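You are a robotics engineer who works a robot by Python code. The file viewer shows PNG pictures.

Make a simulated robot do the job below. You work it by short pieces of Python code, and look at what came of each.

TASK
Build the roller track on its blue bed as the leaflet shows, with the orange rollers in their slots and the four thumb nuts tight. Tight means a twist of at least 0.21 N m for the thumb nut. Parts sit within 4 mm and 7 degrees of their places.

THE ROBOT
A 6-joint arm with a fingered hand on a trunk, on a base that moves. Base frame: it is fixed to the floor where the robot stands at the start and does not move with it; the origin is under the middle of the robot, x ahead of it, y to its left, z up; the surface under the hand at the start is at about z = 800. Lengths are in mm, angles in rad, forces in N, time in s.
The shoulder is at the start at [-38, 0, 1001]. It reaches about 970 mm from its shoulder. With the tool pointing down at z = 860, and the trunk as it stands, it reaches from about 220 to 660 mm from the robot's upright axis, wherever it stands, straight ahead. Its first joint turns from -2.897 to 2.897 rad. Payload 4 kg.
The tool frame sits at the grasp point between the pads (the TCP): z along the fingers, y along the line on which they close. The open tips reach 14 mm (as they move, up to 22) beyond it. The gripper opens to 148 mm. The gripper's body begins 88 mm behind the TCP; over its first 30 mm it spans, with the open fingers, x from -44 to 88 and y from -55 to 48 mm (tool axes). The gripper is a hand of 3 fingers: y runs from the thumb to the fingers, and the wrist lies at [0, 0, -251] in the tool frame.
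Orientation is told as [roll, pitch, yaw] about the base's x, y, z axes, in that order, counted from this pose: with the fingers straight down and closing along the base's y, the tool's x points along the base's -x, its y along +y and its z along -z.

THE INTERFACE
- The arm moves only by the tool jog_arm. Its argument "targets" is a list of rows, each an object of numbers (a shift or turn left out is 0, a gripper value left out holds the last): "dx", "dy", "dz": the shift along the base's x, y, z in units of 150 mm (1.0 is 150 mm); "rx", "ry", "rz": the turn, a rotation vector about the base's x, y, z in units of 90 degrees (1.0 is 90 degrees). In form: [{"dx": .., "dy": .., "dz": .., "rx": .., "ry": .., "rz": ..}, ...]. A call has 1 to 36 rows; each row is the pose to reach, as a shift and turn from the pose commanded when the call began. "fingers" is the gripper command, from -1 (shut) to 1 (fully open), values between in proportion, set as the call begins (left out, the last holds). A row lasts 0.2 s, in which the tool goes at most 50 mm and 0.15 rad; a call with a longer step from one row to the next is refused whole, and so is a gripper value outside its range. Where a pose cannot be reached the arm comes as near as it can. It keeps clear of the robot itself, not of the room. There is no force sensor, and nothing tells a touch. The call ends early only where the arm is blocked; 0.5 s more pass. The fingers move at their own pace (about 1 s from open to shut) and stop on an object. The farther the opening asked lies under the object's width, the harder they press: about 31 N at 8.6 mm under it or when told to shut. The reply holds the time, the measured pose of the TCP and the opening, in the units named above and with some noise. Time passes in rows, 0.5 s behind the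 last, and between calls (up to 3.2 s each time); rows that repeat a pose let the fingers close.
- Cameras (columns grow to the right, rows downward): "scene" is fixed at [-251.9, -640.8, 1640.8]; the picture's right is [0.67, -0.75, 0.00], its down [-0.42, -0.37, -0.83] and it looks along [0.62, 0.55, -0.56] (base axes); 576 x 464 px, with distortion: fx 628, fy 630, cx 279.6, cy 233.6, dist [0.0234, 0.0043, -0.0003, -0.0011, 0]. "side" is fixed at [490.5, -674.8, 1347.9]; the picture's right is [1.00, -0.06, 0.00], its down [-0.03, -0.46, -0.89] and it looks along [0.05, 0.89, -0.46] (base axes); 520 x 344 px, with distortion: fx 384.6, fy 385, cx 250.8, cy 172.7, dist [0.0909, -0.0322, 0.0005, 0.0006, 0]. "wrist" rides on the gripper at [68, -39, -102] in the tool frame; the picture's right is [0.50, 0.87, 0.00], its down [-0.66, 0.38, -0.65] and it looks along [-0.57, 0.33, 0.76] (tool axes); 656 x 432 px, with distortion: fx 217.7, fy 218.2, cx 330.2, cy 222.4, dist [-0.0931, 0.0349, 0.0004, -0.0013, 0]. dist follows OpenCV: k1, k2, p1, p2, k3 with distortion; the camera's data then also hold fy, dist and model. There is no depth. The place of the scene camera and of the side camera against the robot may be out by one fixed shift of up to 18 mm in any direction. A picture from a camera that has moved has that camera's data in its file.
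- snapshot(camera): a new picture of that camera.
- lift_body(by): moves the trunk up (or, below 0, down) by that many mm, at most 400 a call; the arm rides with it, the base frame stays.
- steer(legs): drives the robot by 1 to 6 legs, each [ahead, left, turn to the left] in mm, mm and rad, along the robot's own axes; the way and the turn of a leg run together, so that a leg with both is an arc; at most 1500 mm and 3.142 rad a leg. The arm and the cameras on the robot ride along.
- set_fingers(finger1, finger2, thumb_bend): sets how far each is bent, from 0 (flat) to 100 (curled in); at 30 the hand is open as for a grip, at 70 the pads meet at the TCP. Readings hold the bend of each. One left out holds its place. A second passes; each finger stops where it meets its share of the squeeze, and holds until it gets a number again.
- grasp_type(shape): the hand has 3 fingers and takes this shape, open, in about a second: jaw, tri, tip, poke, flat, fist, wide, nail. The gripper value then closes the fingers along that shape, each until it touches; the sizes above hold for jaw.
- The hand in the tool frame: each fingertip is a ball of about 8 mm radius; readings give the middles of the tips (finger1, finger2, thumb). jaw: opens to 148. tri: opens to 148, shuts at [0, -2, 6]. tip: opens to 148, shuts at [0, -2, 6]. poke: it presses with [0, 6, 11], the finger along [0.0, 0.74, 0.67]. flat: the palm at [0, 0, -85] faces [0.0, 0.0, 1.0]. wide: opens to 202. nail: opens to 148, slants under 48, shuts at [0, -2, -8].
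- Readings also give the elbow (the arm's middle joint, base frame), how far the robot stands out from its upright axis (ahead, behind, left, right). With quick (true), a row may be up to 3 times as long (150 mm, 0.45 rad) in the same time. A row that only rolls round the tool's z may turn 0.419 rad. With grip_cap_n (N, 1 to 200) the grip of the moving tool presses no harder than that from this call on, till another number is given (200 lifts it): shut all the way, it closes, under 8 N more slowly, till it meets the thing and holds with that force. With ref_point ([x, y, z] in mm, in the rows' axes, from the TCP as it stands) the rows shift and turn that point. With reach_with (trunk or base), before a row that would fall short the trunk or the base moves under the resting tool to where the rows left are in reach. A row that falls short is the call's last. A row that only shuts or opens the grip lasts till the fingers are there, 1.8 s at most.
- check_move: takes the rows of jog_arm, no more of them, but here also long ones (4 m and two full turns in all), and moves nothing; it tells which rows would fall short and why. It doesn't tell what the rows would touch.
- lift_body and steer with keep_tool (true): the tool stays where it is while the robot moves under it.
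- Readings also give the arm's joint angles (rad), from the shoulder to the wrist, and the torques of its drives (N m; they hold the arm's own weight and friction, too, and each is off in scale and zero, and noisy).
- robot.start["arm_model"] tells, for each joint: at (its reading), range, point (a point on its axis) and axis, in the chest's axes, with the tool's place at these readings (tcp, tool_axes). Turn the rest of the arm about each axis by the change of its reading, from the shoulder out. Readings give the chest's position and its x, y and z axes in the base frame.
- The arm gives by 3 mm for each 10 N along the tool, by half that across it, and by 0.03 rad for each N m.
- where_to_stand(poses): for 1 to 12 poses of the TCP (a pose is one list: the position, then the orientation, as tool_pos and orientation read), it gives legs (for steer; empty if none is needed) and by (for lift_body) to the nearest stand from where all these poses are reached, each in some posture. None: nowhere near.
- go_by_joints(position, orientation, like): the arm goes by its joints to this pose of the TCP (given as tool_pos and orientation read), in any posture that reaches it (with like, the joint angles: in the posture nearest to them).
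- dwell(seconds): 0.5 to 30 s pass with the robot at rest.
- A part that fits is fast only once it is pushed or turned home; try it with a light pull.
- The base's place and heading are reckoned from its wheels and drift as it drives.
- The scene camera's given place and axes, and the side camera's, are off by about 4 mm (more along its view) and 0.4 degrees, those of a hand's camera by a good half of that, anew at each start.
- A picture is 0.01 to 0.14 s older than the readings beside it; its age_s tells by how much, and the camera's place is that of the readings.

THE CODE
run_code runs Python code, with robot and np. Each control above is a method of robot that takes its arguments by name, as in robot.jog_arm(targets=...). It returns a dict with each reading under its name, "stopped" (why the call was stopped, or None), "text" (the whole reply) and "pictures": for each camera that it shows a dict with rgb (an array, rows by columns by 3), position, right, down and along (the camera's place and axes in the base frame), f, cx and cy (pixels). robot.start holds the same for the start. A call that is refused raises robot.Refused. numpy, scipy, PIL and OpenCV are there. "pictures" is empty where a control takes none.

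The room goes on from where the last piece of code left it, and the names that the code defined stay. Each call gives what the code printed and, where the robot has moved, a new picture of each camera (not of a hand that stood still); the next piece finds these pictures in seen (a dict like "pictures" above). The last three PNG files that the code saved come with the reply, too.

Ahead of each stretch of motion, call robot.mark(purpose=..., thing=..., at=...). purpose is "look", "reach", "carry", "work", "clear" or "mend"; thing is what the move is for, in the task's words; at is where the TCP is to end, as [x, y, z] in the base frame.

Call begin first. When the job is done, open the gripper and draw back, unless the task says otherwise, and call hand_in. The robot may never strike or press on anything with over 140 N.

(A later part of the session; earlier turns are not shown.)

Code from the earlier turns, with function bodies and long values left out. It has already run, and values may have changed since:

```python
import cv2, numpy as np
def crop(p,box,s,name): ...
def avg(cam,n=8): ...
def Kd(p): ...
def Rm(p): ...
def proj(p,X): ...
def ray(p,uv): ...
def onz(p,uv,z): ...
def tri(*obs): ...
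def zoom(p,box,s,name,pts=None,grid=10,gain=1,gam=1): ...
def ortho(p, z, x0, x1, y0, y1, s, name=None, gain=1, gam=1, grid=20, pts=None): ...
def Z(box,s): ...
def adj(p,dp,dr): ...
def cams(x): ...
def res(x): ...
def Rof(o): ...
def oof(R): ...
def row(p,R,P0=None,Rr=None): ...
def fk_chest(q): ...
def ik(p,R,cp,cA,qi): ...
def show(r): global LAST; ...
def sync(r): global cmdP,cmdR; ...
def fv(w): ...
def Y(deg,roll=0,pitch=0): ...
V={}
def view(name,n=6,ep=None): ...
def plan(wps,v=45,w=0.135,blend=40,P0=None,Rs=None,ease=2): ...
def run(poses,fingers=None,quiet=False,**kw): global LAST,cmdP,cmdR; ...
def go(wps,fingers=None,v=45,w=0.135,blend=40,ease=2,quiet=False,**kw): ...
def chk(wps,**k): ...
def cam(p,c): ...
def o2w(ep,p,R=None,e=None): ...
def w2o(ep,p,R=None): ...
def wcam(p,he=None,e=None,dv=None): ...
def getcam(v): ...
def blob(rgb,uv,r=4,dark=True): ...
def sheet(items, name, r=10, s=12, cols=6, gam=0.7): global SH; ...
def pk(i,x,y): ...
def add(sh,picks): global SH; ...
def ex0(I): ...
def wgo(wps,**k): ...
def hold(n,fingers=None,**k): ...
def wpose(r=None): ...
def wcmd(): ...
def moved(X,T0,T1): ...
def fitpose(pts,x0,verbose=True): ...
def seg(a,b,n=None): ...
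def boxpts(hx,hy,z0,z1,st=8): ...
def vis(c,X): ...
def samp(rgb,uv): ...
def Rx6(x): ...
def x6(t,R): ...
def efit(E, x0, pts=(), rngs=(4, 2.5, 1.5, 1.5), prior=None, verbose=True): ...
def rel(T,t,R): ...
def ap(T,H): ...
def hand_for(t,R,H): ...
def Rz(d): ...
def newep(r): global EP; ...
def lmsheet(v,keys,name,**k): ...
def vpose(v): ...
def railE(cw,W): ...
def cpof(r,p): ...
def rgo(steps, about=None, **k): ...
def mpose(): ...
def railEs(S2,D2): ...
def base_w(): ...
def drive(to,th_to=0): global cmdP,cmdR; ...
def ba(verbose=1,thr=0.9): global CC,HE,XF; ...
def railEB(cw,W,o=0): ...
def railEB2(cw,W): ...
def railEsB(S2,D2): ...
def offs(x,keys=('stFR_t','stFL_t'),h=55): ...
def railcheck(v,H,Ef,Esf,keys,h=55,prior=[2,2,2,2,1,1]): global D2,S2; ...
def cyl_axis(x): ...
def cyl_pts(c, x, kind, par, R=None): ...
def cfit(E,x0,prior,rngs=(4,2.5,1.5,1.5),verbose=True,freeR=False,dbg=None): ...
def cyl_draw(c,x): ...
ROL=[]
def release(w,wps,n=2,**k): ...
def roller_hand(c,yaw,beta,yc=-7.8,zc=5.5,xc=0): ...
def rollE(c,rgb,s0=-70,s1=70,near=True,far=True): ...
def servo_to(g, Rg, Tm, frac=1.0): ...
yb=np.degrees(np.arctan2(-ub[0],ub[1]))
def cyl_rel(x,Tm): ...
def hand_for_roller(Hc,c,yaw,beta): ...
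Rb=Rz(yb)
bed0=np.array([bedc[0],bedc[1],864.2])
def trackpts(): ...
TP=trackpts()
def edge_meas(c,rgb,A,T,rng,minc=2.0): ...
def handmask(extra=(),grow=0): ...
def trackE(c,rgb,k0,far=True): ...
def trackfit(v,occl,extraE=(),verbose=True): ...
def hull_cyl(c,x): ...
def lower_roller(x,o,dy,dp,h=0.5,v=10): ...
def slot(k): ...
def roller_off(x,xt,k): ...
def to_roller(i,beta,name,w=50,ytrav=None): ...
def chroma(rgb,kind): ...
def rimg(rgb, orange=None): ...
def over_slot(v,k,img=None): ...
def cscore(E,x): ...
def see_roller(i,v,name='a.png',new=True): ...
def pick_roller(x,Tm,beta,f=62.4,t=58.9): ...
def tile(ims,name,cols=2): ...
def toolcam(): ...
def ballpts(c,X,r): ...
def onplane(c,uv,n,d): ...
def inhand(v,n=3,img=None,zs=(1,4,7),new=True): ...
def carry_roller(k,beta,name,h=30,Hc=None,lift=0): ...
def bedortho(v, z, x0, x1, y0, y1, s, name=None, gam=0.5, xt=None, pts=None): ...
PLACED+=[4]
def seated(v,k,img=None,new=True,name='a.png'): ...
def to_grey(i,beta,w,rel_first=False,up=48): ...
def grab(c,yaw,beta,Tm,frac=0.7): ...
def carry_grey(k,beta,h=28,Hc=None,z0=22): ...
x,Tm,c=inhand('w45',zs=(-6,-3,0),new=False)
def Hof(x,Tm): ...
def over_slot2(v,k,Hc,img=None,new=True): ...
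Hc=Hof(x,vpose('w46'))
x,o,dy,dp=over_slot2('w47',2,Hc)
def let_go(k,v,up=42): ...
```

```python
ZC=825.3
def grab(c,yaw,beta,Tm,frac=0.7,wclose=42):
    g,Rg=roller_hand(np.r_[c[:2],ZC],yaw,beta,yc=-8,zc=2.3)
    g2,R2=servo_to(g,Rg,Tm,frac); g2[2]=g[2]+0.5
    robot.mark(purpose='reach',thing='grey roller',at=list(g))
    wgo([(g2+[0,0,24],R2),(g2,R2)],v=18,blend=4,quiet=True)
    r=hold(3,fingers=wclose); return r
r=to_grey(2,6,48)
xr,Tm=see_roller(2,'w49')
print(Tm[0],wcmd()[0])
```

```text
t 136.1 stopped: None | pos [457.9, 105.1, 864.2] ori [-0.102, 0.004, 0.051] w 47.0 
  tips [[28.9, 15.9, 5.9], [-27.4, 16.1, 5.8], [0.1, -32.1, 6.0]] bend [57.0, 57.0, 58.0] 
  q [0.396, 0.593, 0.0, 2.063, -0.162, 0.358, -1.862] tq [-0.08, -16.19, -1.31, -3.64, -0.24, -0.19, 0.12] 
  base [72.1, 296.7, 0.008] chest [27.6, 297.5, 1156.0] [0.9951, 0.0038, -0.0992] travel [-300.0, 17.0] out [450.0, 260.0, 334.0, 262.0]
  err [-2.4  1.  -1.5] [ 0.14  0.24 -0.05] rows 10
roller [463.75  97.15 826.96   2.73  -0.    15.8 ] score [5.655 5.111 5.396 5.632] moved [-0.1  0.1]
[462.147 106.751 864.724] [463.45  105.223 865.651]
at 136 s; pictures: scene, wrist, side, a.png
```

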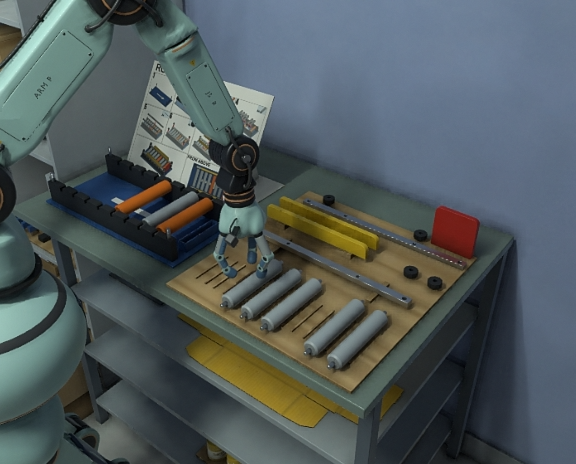

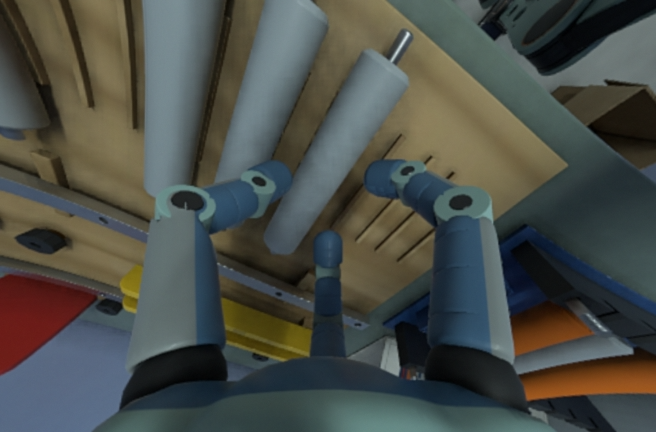

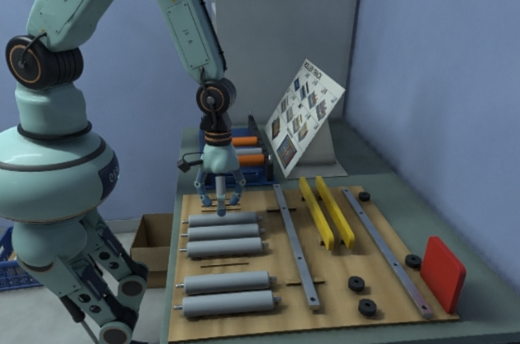

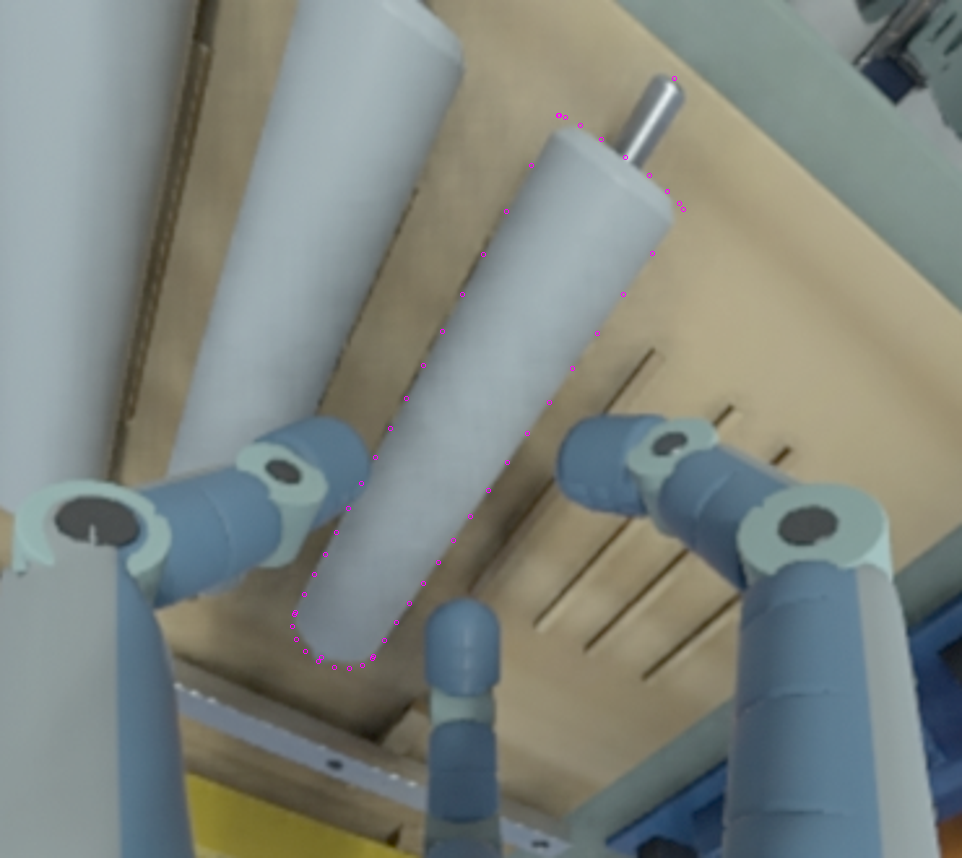

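```python
def lift_check(v):
    p,R=wcmd()
    r=wgo([(p+[0,0,24],R)],v=18)
    x,Tm,c=inhand(v,zs=(-4,-1,2,5))
    zoom(V[v],(150,0,520,330),2.6,'b.png',gam=.6,pts=vis(c,cyl_draw(c,x)),grid=0)
    H=Hof(x,Tm); ok=abs(H[0][1]+8.4)<2 and H[0][2]<6 and x[2]>840 and np.abs(np.degrees(H[1][1:])).max()<6
    return ok,H
r=grab(xr,2.7,6,Tm)
robot.mark(purpose='carry',thing='grey roller',at=list(slot(3)+[0,8,12]))
ok,Hc=lift_check('w50')
if ok:
    r=carry_grey(3,3,Hc=Hc,z0=0,h=30)
    x,o,dy,dp=over_slot2('w51',3,Hc)
```

```text
err [-1.7 -0.   0.8] [ 0.08  0.38 -0.16] rows 4
t 138.8 stopped: None | pos [460.1, 104.5, 827.6] ori [-0.104, 0.002, 0.051] w 41.5 
  tips [[20.2, 13.9, 4.9], [-21.8, 14.3, 4.6], [0.6, -30.9, 5.6]] bend [61.0, 61.0, 58.0] 
  q [0.396, 0.686, 0.0, 2.04, -0.206, 0.286, -1.815] tq [0.58, -16.34, -1.24, -3.39, -0.09, -0.04, 0.07] 
  base [72.1, 296.7, 0.008] chest [27.5, 297.6, 1156.0] [0.9951, 0.0038, -0.0991] travel [-300.0, 17.0] out [448.0, 260.0, 334.0, 263.0]
  err [-1.1  1.4  0.3] [ 0.09  0.27 -0.16] rows 3
t 139.9 stopped: None | pos [458.7, 103.3, 851.2] ori [-0.104, 0.004, 0.051] w 42.8 
  tips [[23.6, 14.4, 4.4], [-24.1, 15.8, 5.3], [0.1, -29.3, 6.0]] bend [60.0, 59.0, 59.0] 
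  q [0.398, 0.628, 0.0, 2.054, -0.178, 0.33, -1.847] tq [0.19, -16.6, -1.26, -3.84, -0.2, -0.06, 0.18] 
  base [72.1, 296.7, 0.008] chest [27.7, 297.6, 1156.0] [0.995, 0.0038, -0.0994] travel [-300.0, 17.0] out [449.0, 260.0, 334.0, 262.0]
  err [-2.5  0.2 -0.1] [ 0.08  0.38 -0.16] rows 3
roller [462.8  97.  848.2   2.4  -1.6] in hand [-0.4 -8.   3. ] [0.  1.5] score [7.196 5.783 6.826 7.075]
t 142.8 stopped: None | pos [493.6, 455.8, 888.3] ori [-0.057, -0.021, 0.077] w 41.0 
  tips [[23.6, 14.4, 4.4], [-23.0, 14.9, 4.8], [0.1, -29.3, 6.0]] bend [60.0, 59.0, 59.0] 
  q [-0.375, 0.574, 0.0, 1.969, -0.197, 0.51, -1.098] tq [-0.53, -16.99, -1.23, -4.4, -0.12, -0.15, 0.08] 
  base [72.1, 296.7, 0.008] chest [27.6, 297.7, 1156.0] [0.9951, 0.0038, -0.0992] travel [-300.0, 17.0] out [482.0, 260.0, 334.0, 260.0]
  err [ 0.2 -0.1 -1.1] [-0.29  0.28 -0.38] rows 12
roller [499.7 448.2 885.7   4.   -1.4] in hand [-0.6 -8.2  4.2] [0.  2.6] score [7.841 6.448 9.401 6.594]
pose [493.16 519.63 863.97  -0.04  -0.07   4.29] sd [0.06 0.16 0.12 0.07 0.06 0.02]
 edges [0, (4, 0.0), 0, 0, 0, (5, -0.0), (17, 0.1), (3, -0.3), (14, 0.0), 0, (11, 0.0), (5, -0.0), (10, -0.0), (6, -0.1), (11, 0.1), (10, 0.1), (10, -0.0), (17, -0.0)]
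track shift [-1.4  0.7 -0.2]
offset from slot [ 1.2 -1.2 29.1] yaw -0.28 pitch -1.43
plain: offset from slot [-0.2 -0.5 29. ] yaw -0.33 pitch -1.39
at 143 s; pictures: scene, wrist, side, b.png, a.png
```

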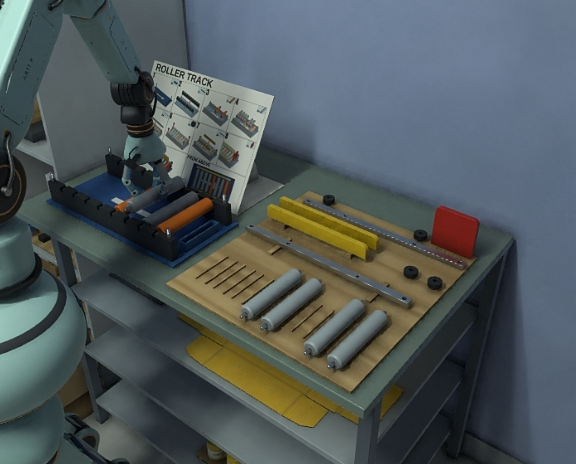

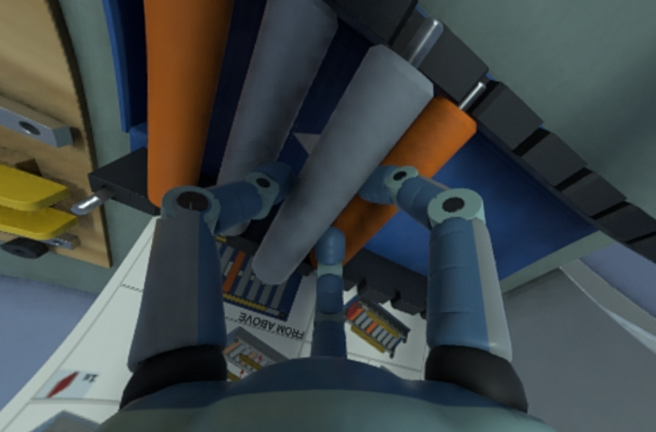

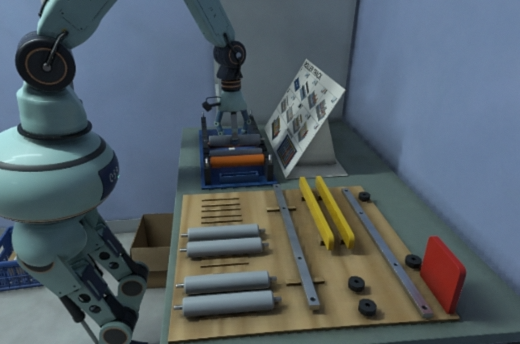

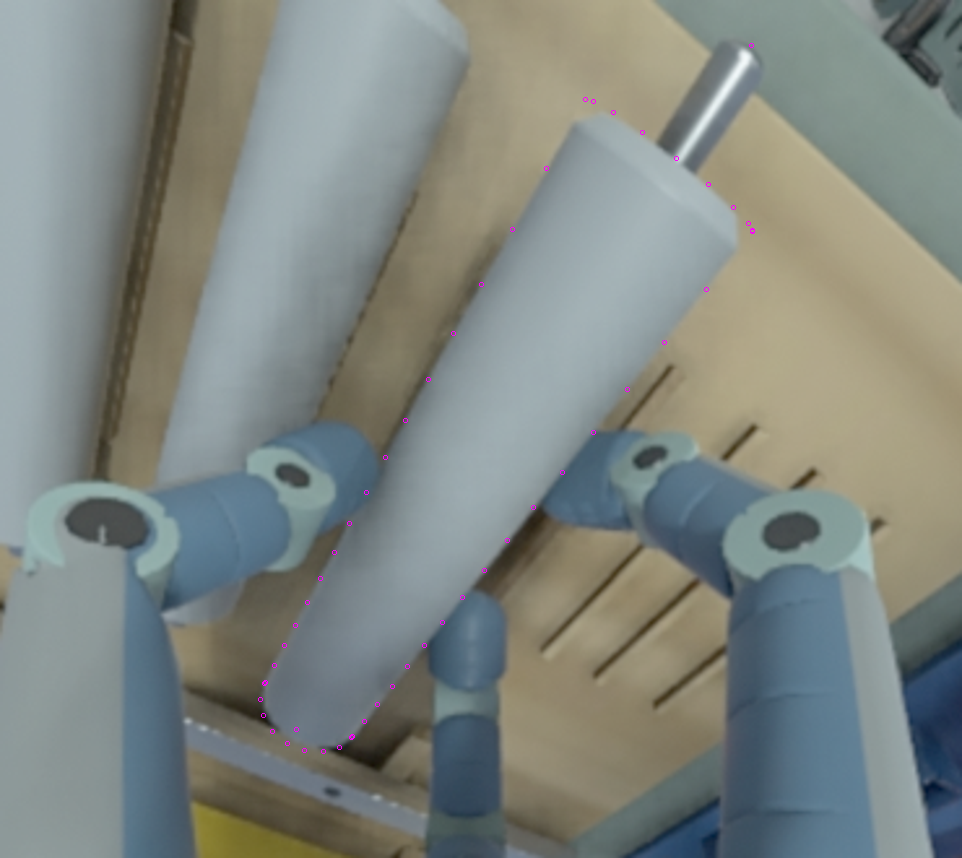

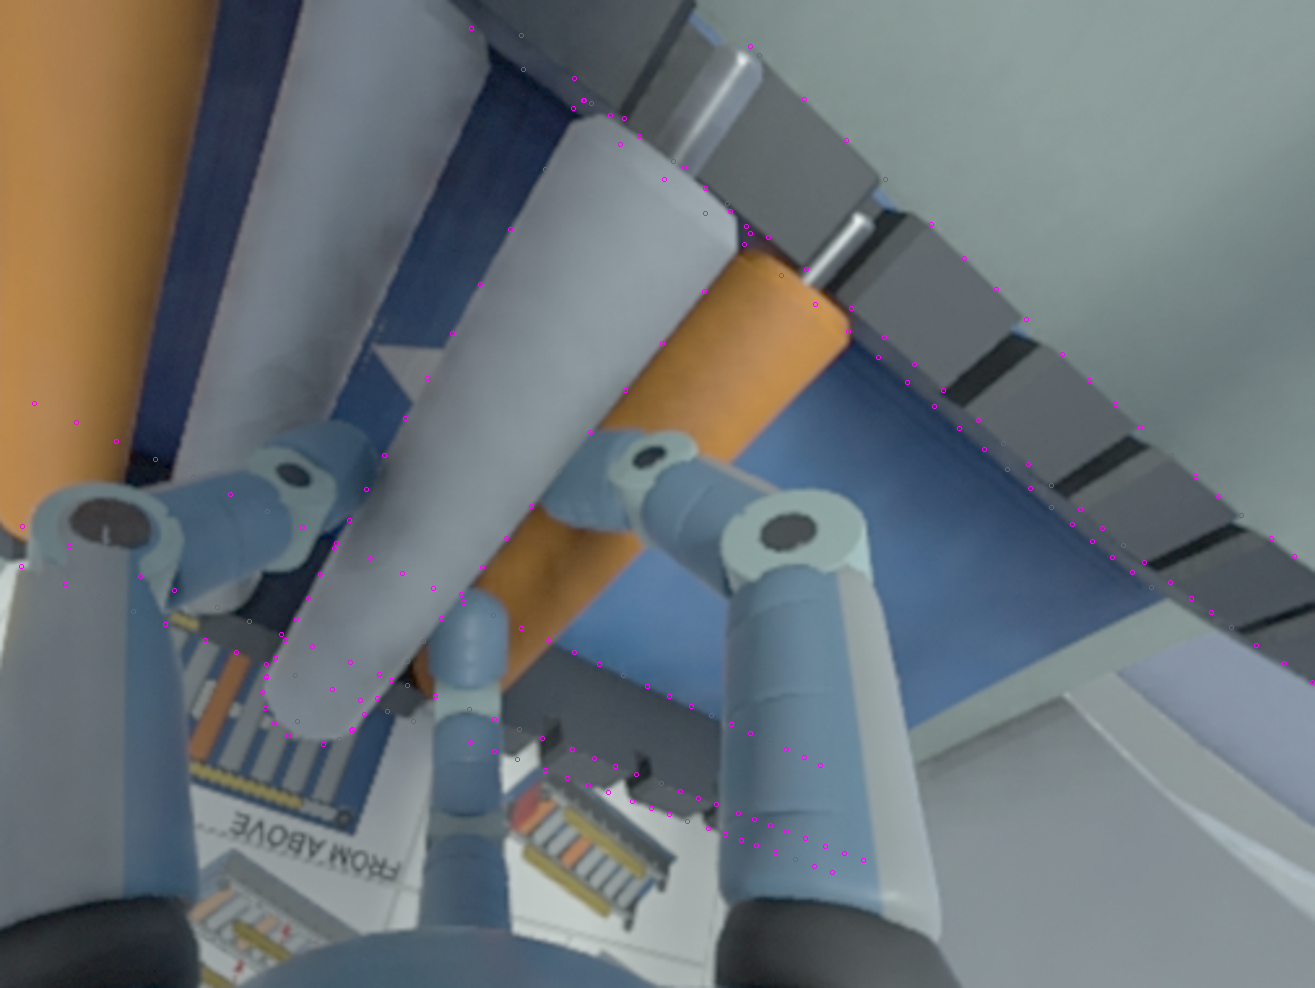

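```python
robot.mark(purpose='carry',thing='grey roller',at=list(wcmd()[0]+[0,0,-20]))
r=lower_roller(x,np.array([0.6,-0.3,29.]),dy,dp*.7,h=9)
p,R=wcmd()
robot.mark(purpose='clear',thing='grey roller',at=list(p+[0,0,36]))
r=release(48.5,[(p+[0,0,36],R)],v=24)
PLACED.append(3)
xs=seated('w52',3)
```

```text
t 144.1 stopped: None | pos [492.8, 454.5, 869.1] ori [-0.05, -0.042, 0.088] w 42.6 
  tips [[24.7, 14.4, 5.7], [-24.7, 15.0, 5.7], [0.1, -29.3, 6.0]] bend [59.0, 58.0, 58.0] 
  q [-0.375, 0.611, 0.0, 1.988, -0.232, 0.436, -1.07] tq [-1.2, -16.44, -1.3, -4.09, -0.21, -0.21, 0.14] 
  base [72.1, 296.7, 0.008] chest [27.5, 297.6, 1156.0] [0.9951, 0.0038, -0.0991] travel [-300.0, 17.0] out [480.0, 260.0, 334.0, 260.0]
  err [ 0.1 -1.6 -0.3] [ 0.13  0.11 -0.02] rows 4
  err [-0.2 -2.  -1.3] [ 0.13  0.11 -0.02] rows 6
slot 3 offset [-1.  -1.9  1. ] yaw/pitch [ 0.24 -0.78] score [7.339 5.353 7.977 8.15 ]
at 146 s; pictures: scene, wrist, side, a.png
```

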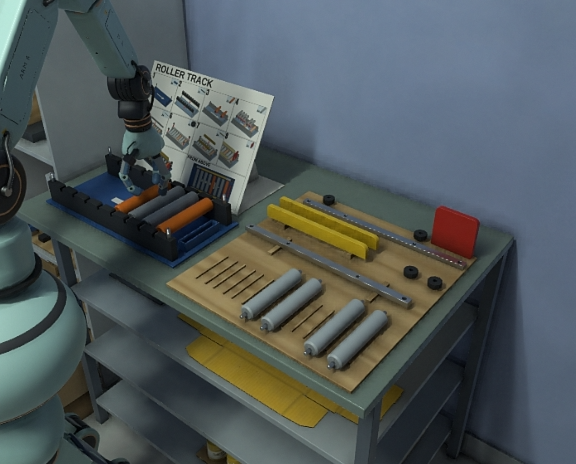

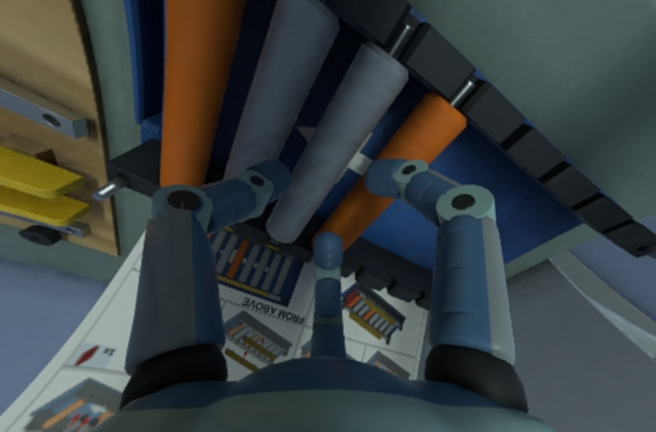

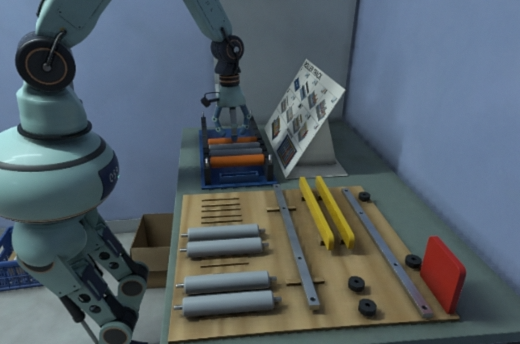

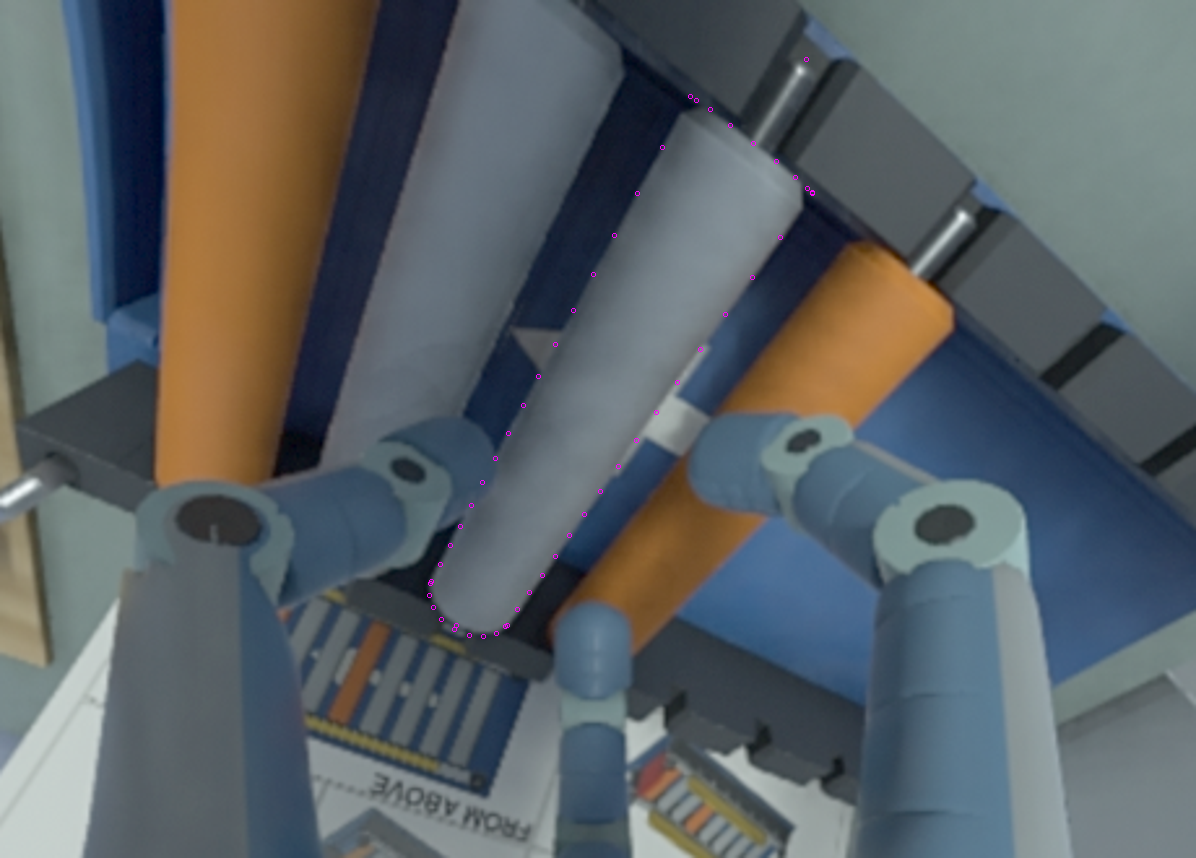

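```python
ZC=824.8
NV=[53]
def nv():
    NV[0]+=1; return 'w%d'%(NV[0]-1)
def fetch(i,k,beta=6,bp=10):
    r=to_grey(i,beta,48)
    xr,Tm=see_roller(i,nv(),name='c.png')
    if np.abs(xr[:2]-ROL[i][:2]).max()>3.5: print('check!'); return None
    r=grab(0.7*xr[:2]+0.3*ROL[i][:2],xr[3],beta,Tm)
    robot.mark(purpose='carry',thing='grey roller',at=list(slot(k)+[0,8,8]))
    ok,Hc=lift_check(nv())
    if not ok: print('hold not ok'); return None
    r=carry_grey(k,bp,Hc=Hc,z0=0,h=28)
    return over_slot2(nv(),k,Hc)
res=fetch(3,5)
```

```text
t 148.9 stopped: None | pos [461.2, 50.9, 865.5] ori [-0.104, 0.0, 0.05] w 50.5 
  tips [[29.0, 15.6, 5.7], [-27.5, 15.8, 4.6], [0.0, -32.2, 6.1]] bend [57.0, 57.0, 56.0] 
  q [0.503, 0.63, 0.0, 1.972, -0.108, 0.4, -2.016] tq [0.33, -16.15, -1.24, -4.34, -0.3, -0.1, 0.14] 
  base [72.1, 296.7, 0.008] chest [27.5, 297.7, 1156.0] [0.9951, 0.0038, -0.0992] travel [-300.0, 17.0] out [454.0, 260.0, 334.0, 317.0]
  err [-2.3 -1.  -0.2] [ 0.04  0.   -0.11] rows 12
roller [467.81  43.82 827.19   2.78  -0.    15.8 ] score [5.604 5.539 5.248 5.781] moved [ 1.1 -1. ]
  err [-1.1 -2.6 -0.8] [ 0.11  0.34 -0.13] rows 4
t 151.6 stopped: None | pos [462.6, 49.8, 826.1] ori [-0.101, 0.005, 0.054] w 41.8 
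  tips [[20.3, 14.1, 3.7], [-19.6, 13.6, 3.8], [-0.2, -29.5, 6.5]] bend [62.0, 62.0, 58.0] 
  q [0.499, 0.723, 0.0, 1.95, -0.124, 0.335, -2.002] tq [0.78, -17.34, -1.21, -3.71, -0.09, -0.12, 0.09] 
  base [72.1, 296.7, 0.008] chest [27.5, 297.6, 1156.0] [0.9951, 0.0038, -0.0991] travel [-300.0, 17.0] out [450.0, 260.0, 334.0, 315.0]
  err [-1.2 -2.6 -0.7] [ 0.12  0.23 -0.13] rows 3
t 152.7 stopped: None | pos [462.4, 51.4, 851.0] ori [-0.101, 0.005, 0.054] w 43.3 
  tips [[23.1, 15.1, 5.7], [-22.8, 15.1, 4.8], [-0.2, -29.5, 6.5]] bend [60.0, 60.0, 58.0] 
  q [0.499, 0.668, 0.0, 1.962, -0.11, 0.379, -2.018] tq [0.82, -16.94, -1.35, -4.55, -0.16, -0.09, 0.1] 
  base [72.1, 296.7, 0.008] chest [27.6, 297.5, 1156.0] [0.9951, 0.0038, -0.0993] travel [-300.0, 17.0] out [452.0, 260.0, 334.0, 315.0]
  err [-1.4 -1.   0.2] [ 0.12  0.23 -0.13] rows 3
roller [466.6  45.3 848.4   3.4   0.4] in hand [-0.2 -8.1  2.3] [ 0.5 -0.7] score [6.971 5.717 6.636 5.781]
t 156.2 stopped: None | pos [484.9, 548.8, 885.3] ori [-0.171, 0.012, 0.068] w 42.2 
  tips [[23.1, 15.2, 6.1], [-22.7, 15.1, 6.1], [-0.2, -29.5, 6.5]] bend [59.0, 59.0, 58.0] 
  q [-0.599, 0.691, 0.0, 1.756, -0.297, 0.731, -0.805] tq [-1.75, -18.46, -1.3, -4.8, -0.19, 0.02, 0.11] 
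  base [72.1, 296.7, 0.008] chest [27.5, 297.6, 1156.0] [0.9951, 0.0038, -0.0992] travel [-300.0, 17.0] out [475.0, 260.0, 352.0, 260.0]
  err [-1.1 -1.  -0.3] [ 0.2   0.12 -0.24] rows 15
roller [491.7 542.3 883.5   4.   -0.7] in hand [-0.4 -8.2  3.4] [ 0.4 -0. ] score [ 6.458  7.965 10.786  5.458]
pose [493.82 519.13 863.75   0.31  -0.02   4.35] sd [0.06 0.11 0.09 0.06 0.03 0.02]
 edges [0, (12, -0.0), 0, (13, 0.1), 0, (4, -0.4), 0, 0, 0, (6, -0.0), (19, 0.1), (4, 0.1), (16, -0.0), 0, (14, -0.0), (7, 0.0), (6, -0.0), (5, -0.0), (11, -0.0), (9, 0.2), (10, -0.0), (17, 0.0)]
track shift [-0.7  0.2 -0.5]
offset from slot [-0.5 -0.2 27.2] yaw -0.32 pitch -0.35
plain: offset from slot [-1.1 -0.1 26.8] yaw -0.30 pitch -0.67
at 156 s; pictures: scene, wrist, side, c.png, b.png, a.png
```

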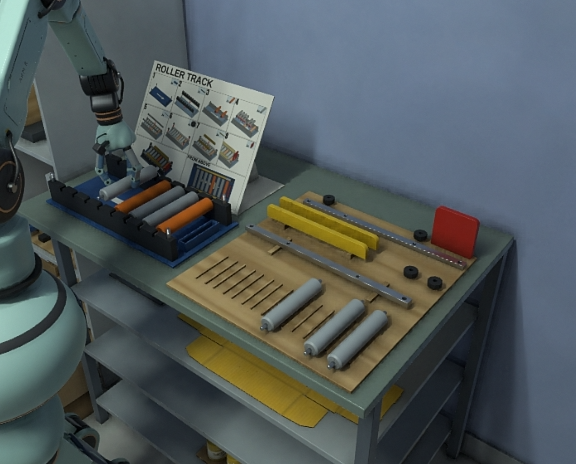

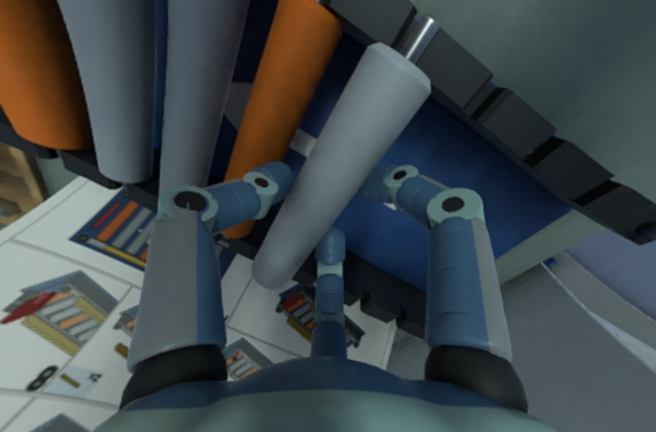

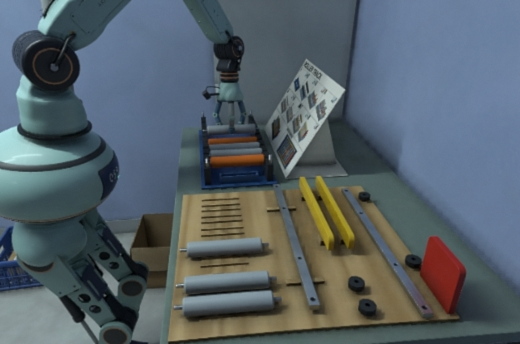

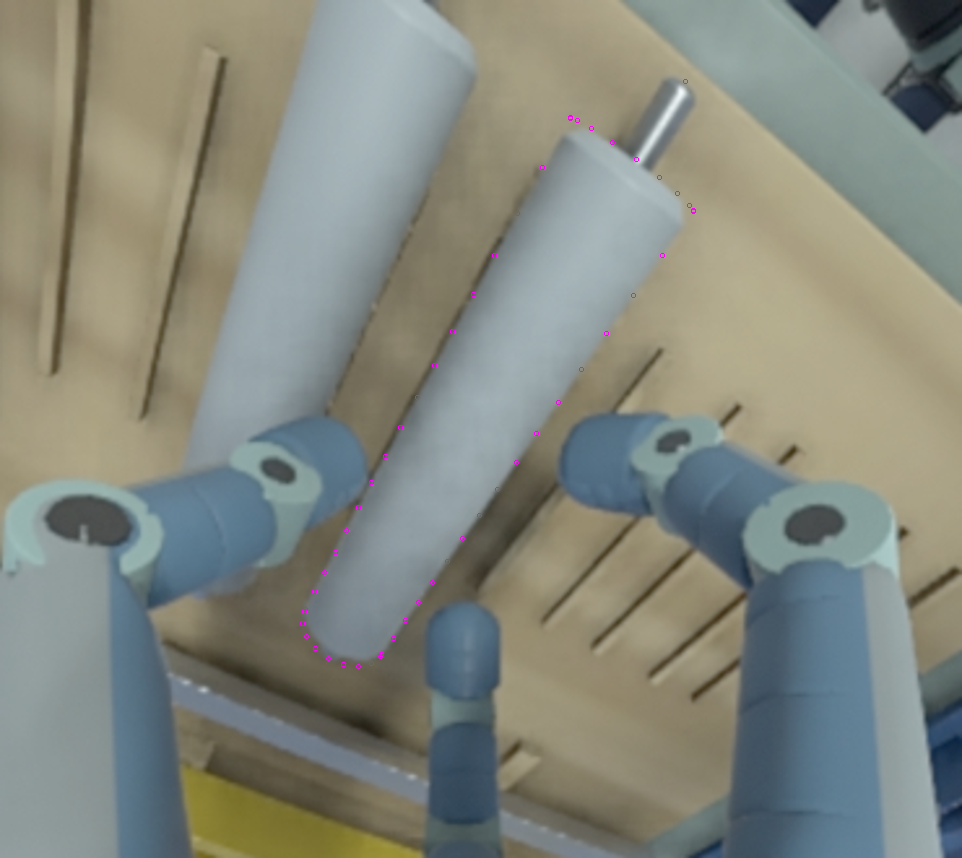

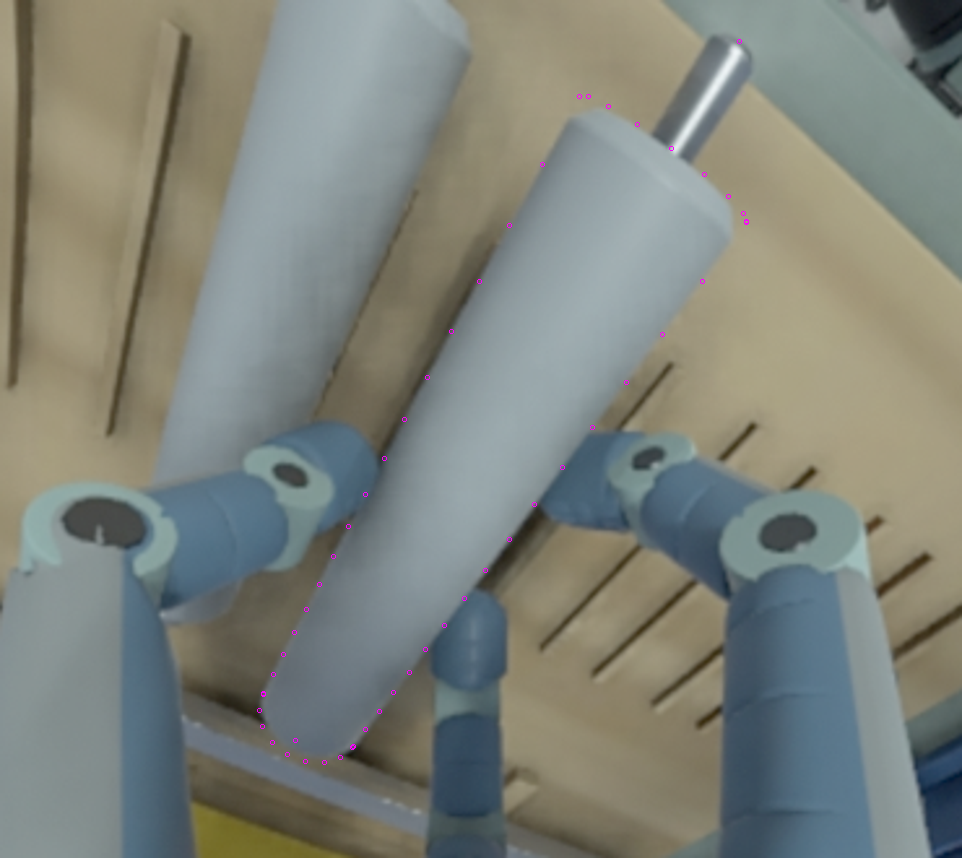

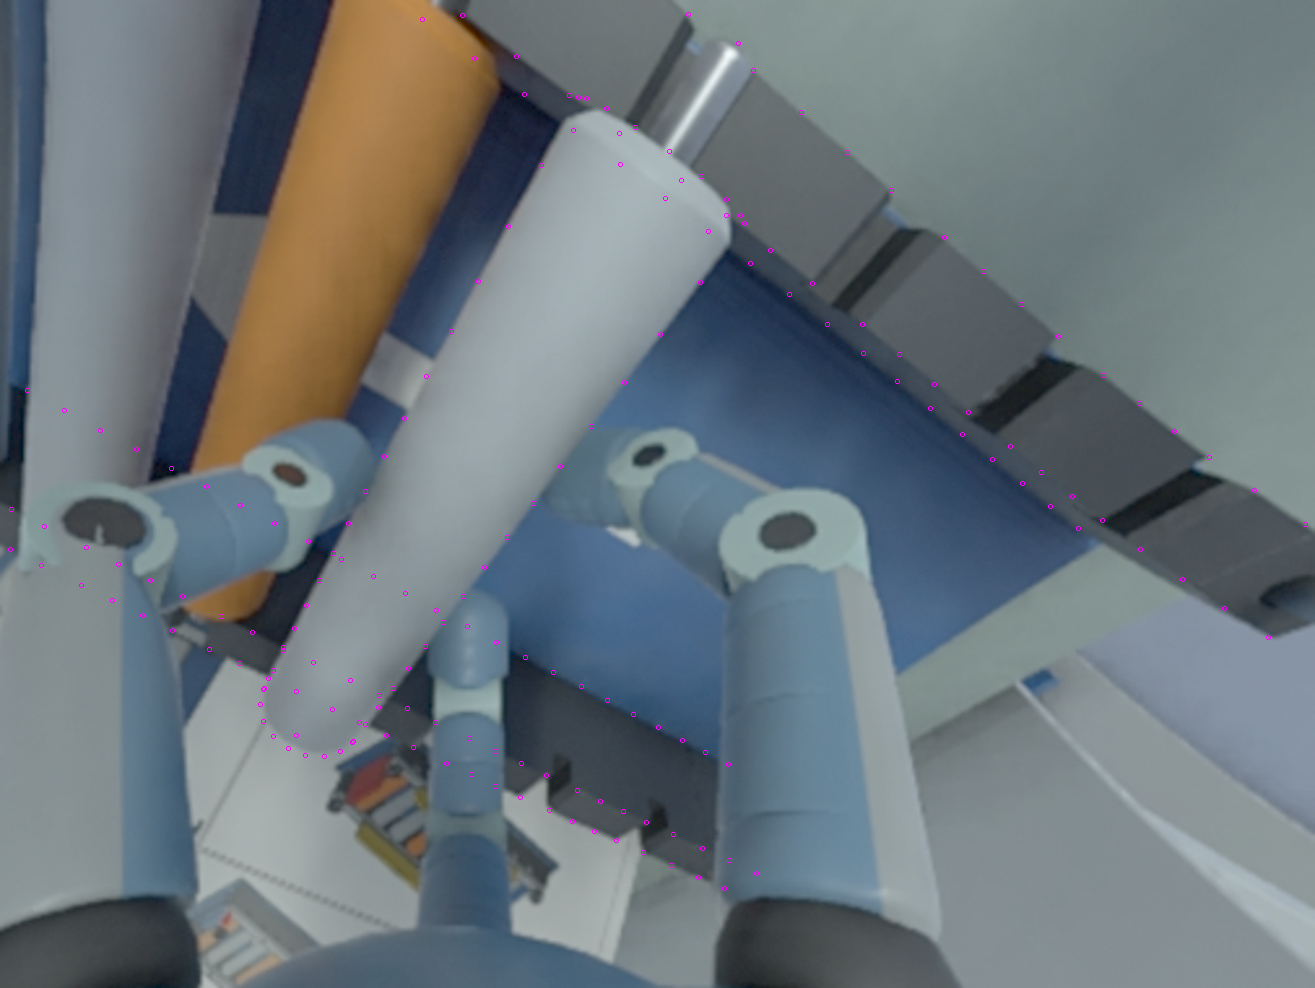

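```python
def set_in(res,k,h=5.5,up=38):
    x,o,dy,dp=res
    robot.mark(purpose='carry',thing='grey roller',at=list(wcmd()[0]+[0,0,-(o[2]-h)]))
    r=lower_roller(x,o+[0,0.3,0],dy,dp*.7,h=h)
    p,R=wcmd()
    robot.mark(purpose='clear',thing='grey roller',at=list(p+[0,0,up]))
    r=release(48.5,[(p+[0,0,up],R)],v=24)
    PLACED.append(k)
    xs=seated(nv(),k,name='s.png'); d=Rb.T@(xs[:3]-slot(k))
    return np.abs(d).max()<3 and abs(xs[4])<1.6
ok=set_in(res,5); res=None
if ok: res=fetch(4,6)
```

```text
t 157.5 stopped: None | pos [485.1, 549.1, 863.7] ori [-0.175, 0.003, 0.077] w 41.7 
  tips [[22.4, 15.0, 5.0], [-22.9, 15.1, 4.7], [-0.2, -29.5, 6.5]] bend [60.0, 60.0, 59.0] 
  q [-0.599, 0.735, 0.0, 1.754, -0.325, 0.691, -0.782] tq [-1.55, -17.97, -1.34, -4.93, -0.37, -0.02, 0.13] 
  base [72.1, 296.7, 0.008] chest [27.6, 297.6, 1156.0] [0.9951, 0.0038, -0.0992] travel [-300.0, 17.0] out [474.0, 260.0, 354.0, 260.0]
  err [-1.4 -0.7 -0.2] [-0.01 -0.16 -0.04] rows 4
  err [-0.6 -0.  -0.8] [-0.01 -0.16 -0.04] rows 6
slot 5 offset [-1.1 -0.7 -0.1] yaw/pitch [-0.2  -0.62] score [ 7.856  7.49  10.762  9.519]
t 163.0 stopped: None | pos [465.1, -0.5, 864.2] ori [-0.103, 0.005, 0.049] w 48.3 
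  tips [[28.3, 16.1, 5.5], [-27.9, 15.1, 6.1], [0.1, -31.4, 5.7]] bend [57.0, 57.0, 57.0] 
  q [0.593, 0.684, 0.0, 1.861, -0.066, 0.457, -2.145] tq [0.7, -17.42, -1.28, -4.38, -0.29, -0.21, 0.16] 
  base [72.1, 296.7, 0.008] chest [27.6, 297.6, 1156.0] [0.9951, 0.0038, -0.0992] travel [-300.0, 17.0] out [456.0, 260.0, 334.0, 368.0]
  err [-0.8 -0.4 -1.5] [ 0.08  0.29 -0.17] rows 15
roller [469.12  -7.22 827.69   2.65  -0.01  15.8 ] score [5.548 5.558 5.388 5.653] moved [ 0.4 -0. ]
  err [-1.3  0.6 -1. ] [-0.01  0.22 -0.03] rows 4
t 165.7 stopped: None | pos [465.2, 1.0, 825.6] ori [-0.105, 0.003, 0.055] w 42.2 
  tips [[20.6, 14.2, 5.2], [-22.0, 15.4, 4.6], [-0.5, -30.0, 5.2]] bend [61.0, 60.0, 58.0] 
  q [0.586, 0.768, 0.0, 1.847, -0.08, 0.386, -2.133] tq [0.89, -18.4, -1.38, -4.24, -0.23, -0.13, 0.12] 
  base [72.1, 296.7, 0.008] chest [27.6, 297.6, 1156.0] [0.9951, 0.0038, -0.0992] travel [-300.0, 17.0] out [453.0, 260.0, 334.0, 366.0]
  err [-1.1  0.4 -1.2] [-0.01  0.22 -0.03] rows 3
t 166.9 stopped: None | pos [466.5, -0.9, 851.0] ori [-0.105, 0.003, 0.056] w 43.3 
  tips [[23.5, 15.2, 4.9], [-24.8, 14.3, 4.5], [-0.5, -30.0, 5.2]] bend [60.0, 59.0, 58.0] 
  q [0.59, 0.714, 0.0, 1.855, -0.072, 0.429, -2.145] tq [0.82, -18.22, -1.33, -4.5, -0.23, -0.13, 0.16] 
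  base [72.1, 296.7, 0.008] chest [27.6, 297.6, 1156.0] [0.9951, 0.0038, -0.0992] travel [-300.0, 17.0] out [454.0, 260.0, 334.0, 367.0]
  err [ 0.2 -1.5  0.2] [-0.01  0.22  0.03] rows 3
roller [469.5  -7.2 849.2   2.9  -1. ] in hand [-0.6 -7.9  1.4] [0.1 0.8] score [7.249 5.766 6.533 5.976]
t 170.9 stopped: None | pos [481.3, 593.4, 882.5] ori [-0.169, -0.011, 0.079] w 42.3 
  tips [[23.2, 16.1, 6.1], [-23.5, 15.9, 5.2], [-0.5, -30.0, 5.2]] bend [60.0, 59.0, 59.0] 
  q [-0.677, 0.733, 0.0, 1.677, -0.302, 0.764, -0.737] tq [-1.09, -19.43, -1.24, -5.04, -0.29, 0.02, 0.09] 
  base [72.1, 296.7, 0.008] chest [27.7, 297.9, 1156.0] [0.995, 0.0038, -0.0994] travel [-300.0, 17.0] out [471.0, 260.0, 398.0, 260.0]
  err [-0.4 -2.9 -2.3] [ 0.3   0.23 -0.23] rows 18
roller [490.  588.9 884.8   4.3  -0.9] in hand [-0.8 -8.   2.3] [0.3 1.5] score [ 6.9    8.418 11.492  6.222]
pose [496.55 515.69 868.27   2.19   0.03   4.34] sd [0.1  0.17 0.17 0.12 0.04 0.02]
 edges [0, (12, -0.0), 0, (14, -0.0), 0, (5, -0.1), 0, 0, 0, (7, 0.2), (19, 0.1), (3, 0.5), (17, 0.0), 0, (11, 0.0), (6, 0.3), (12, -0.0), (11, 0.1), (15, -0.1)]
track shift [ 1.7 -3.5  4.1]
offset from slot [-1.6  3.  23.9] yaw -0.06 pitch 1.30
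plain: offset from slot [ 0.7 -0.4 28.1] yaw -0.05 pitch -0.89
at 171 s; pictures: scene, wrist, side, c.png, b.png, a.png
```

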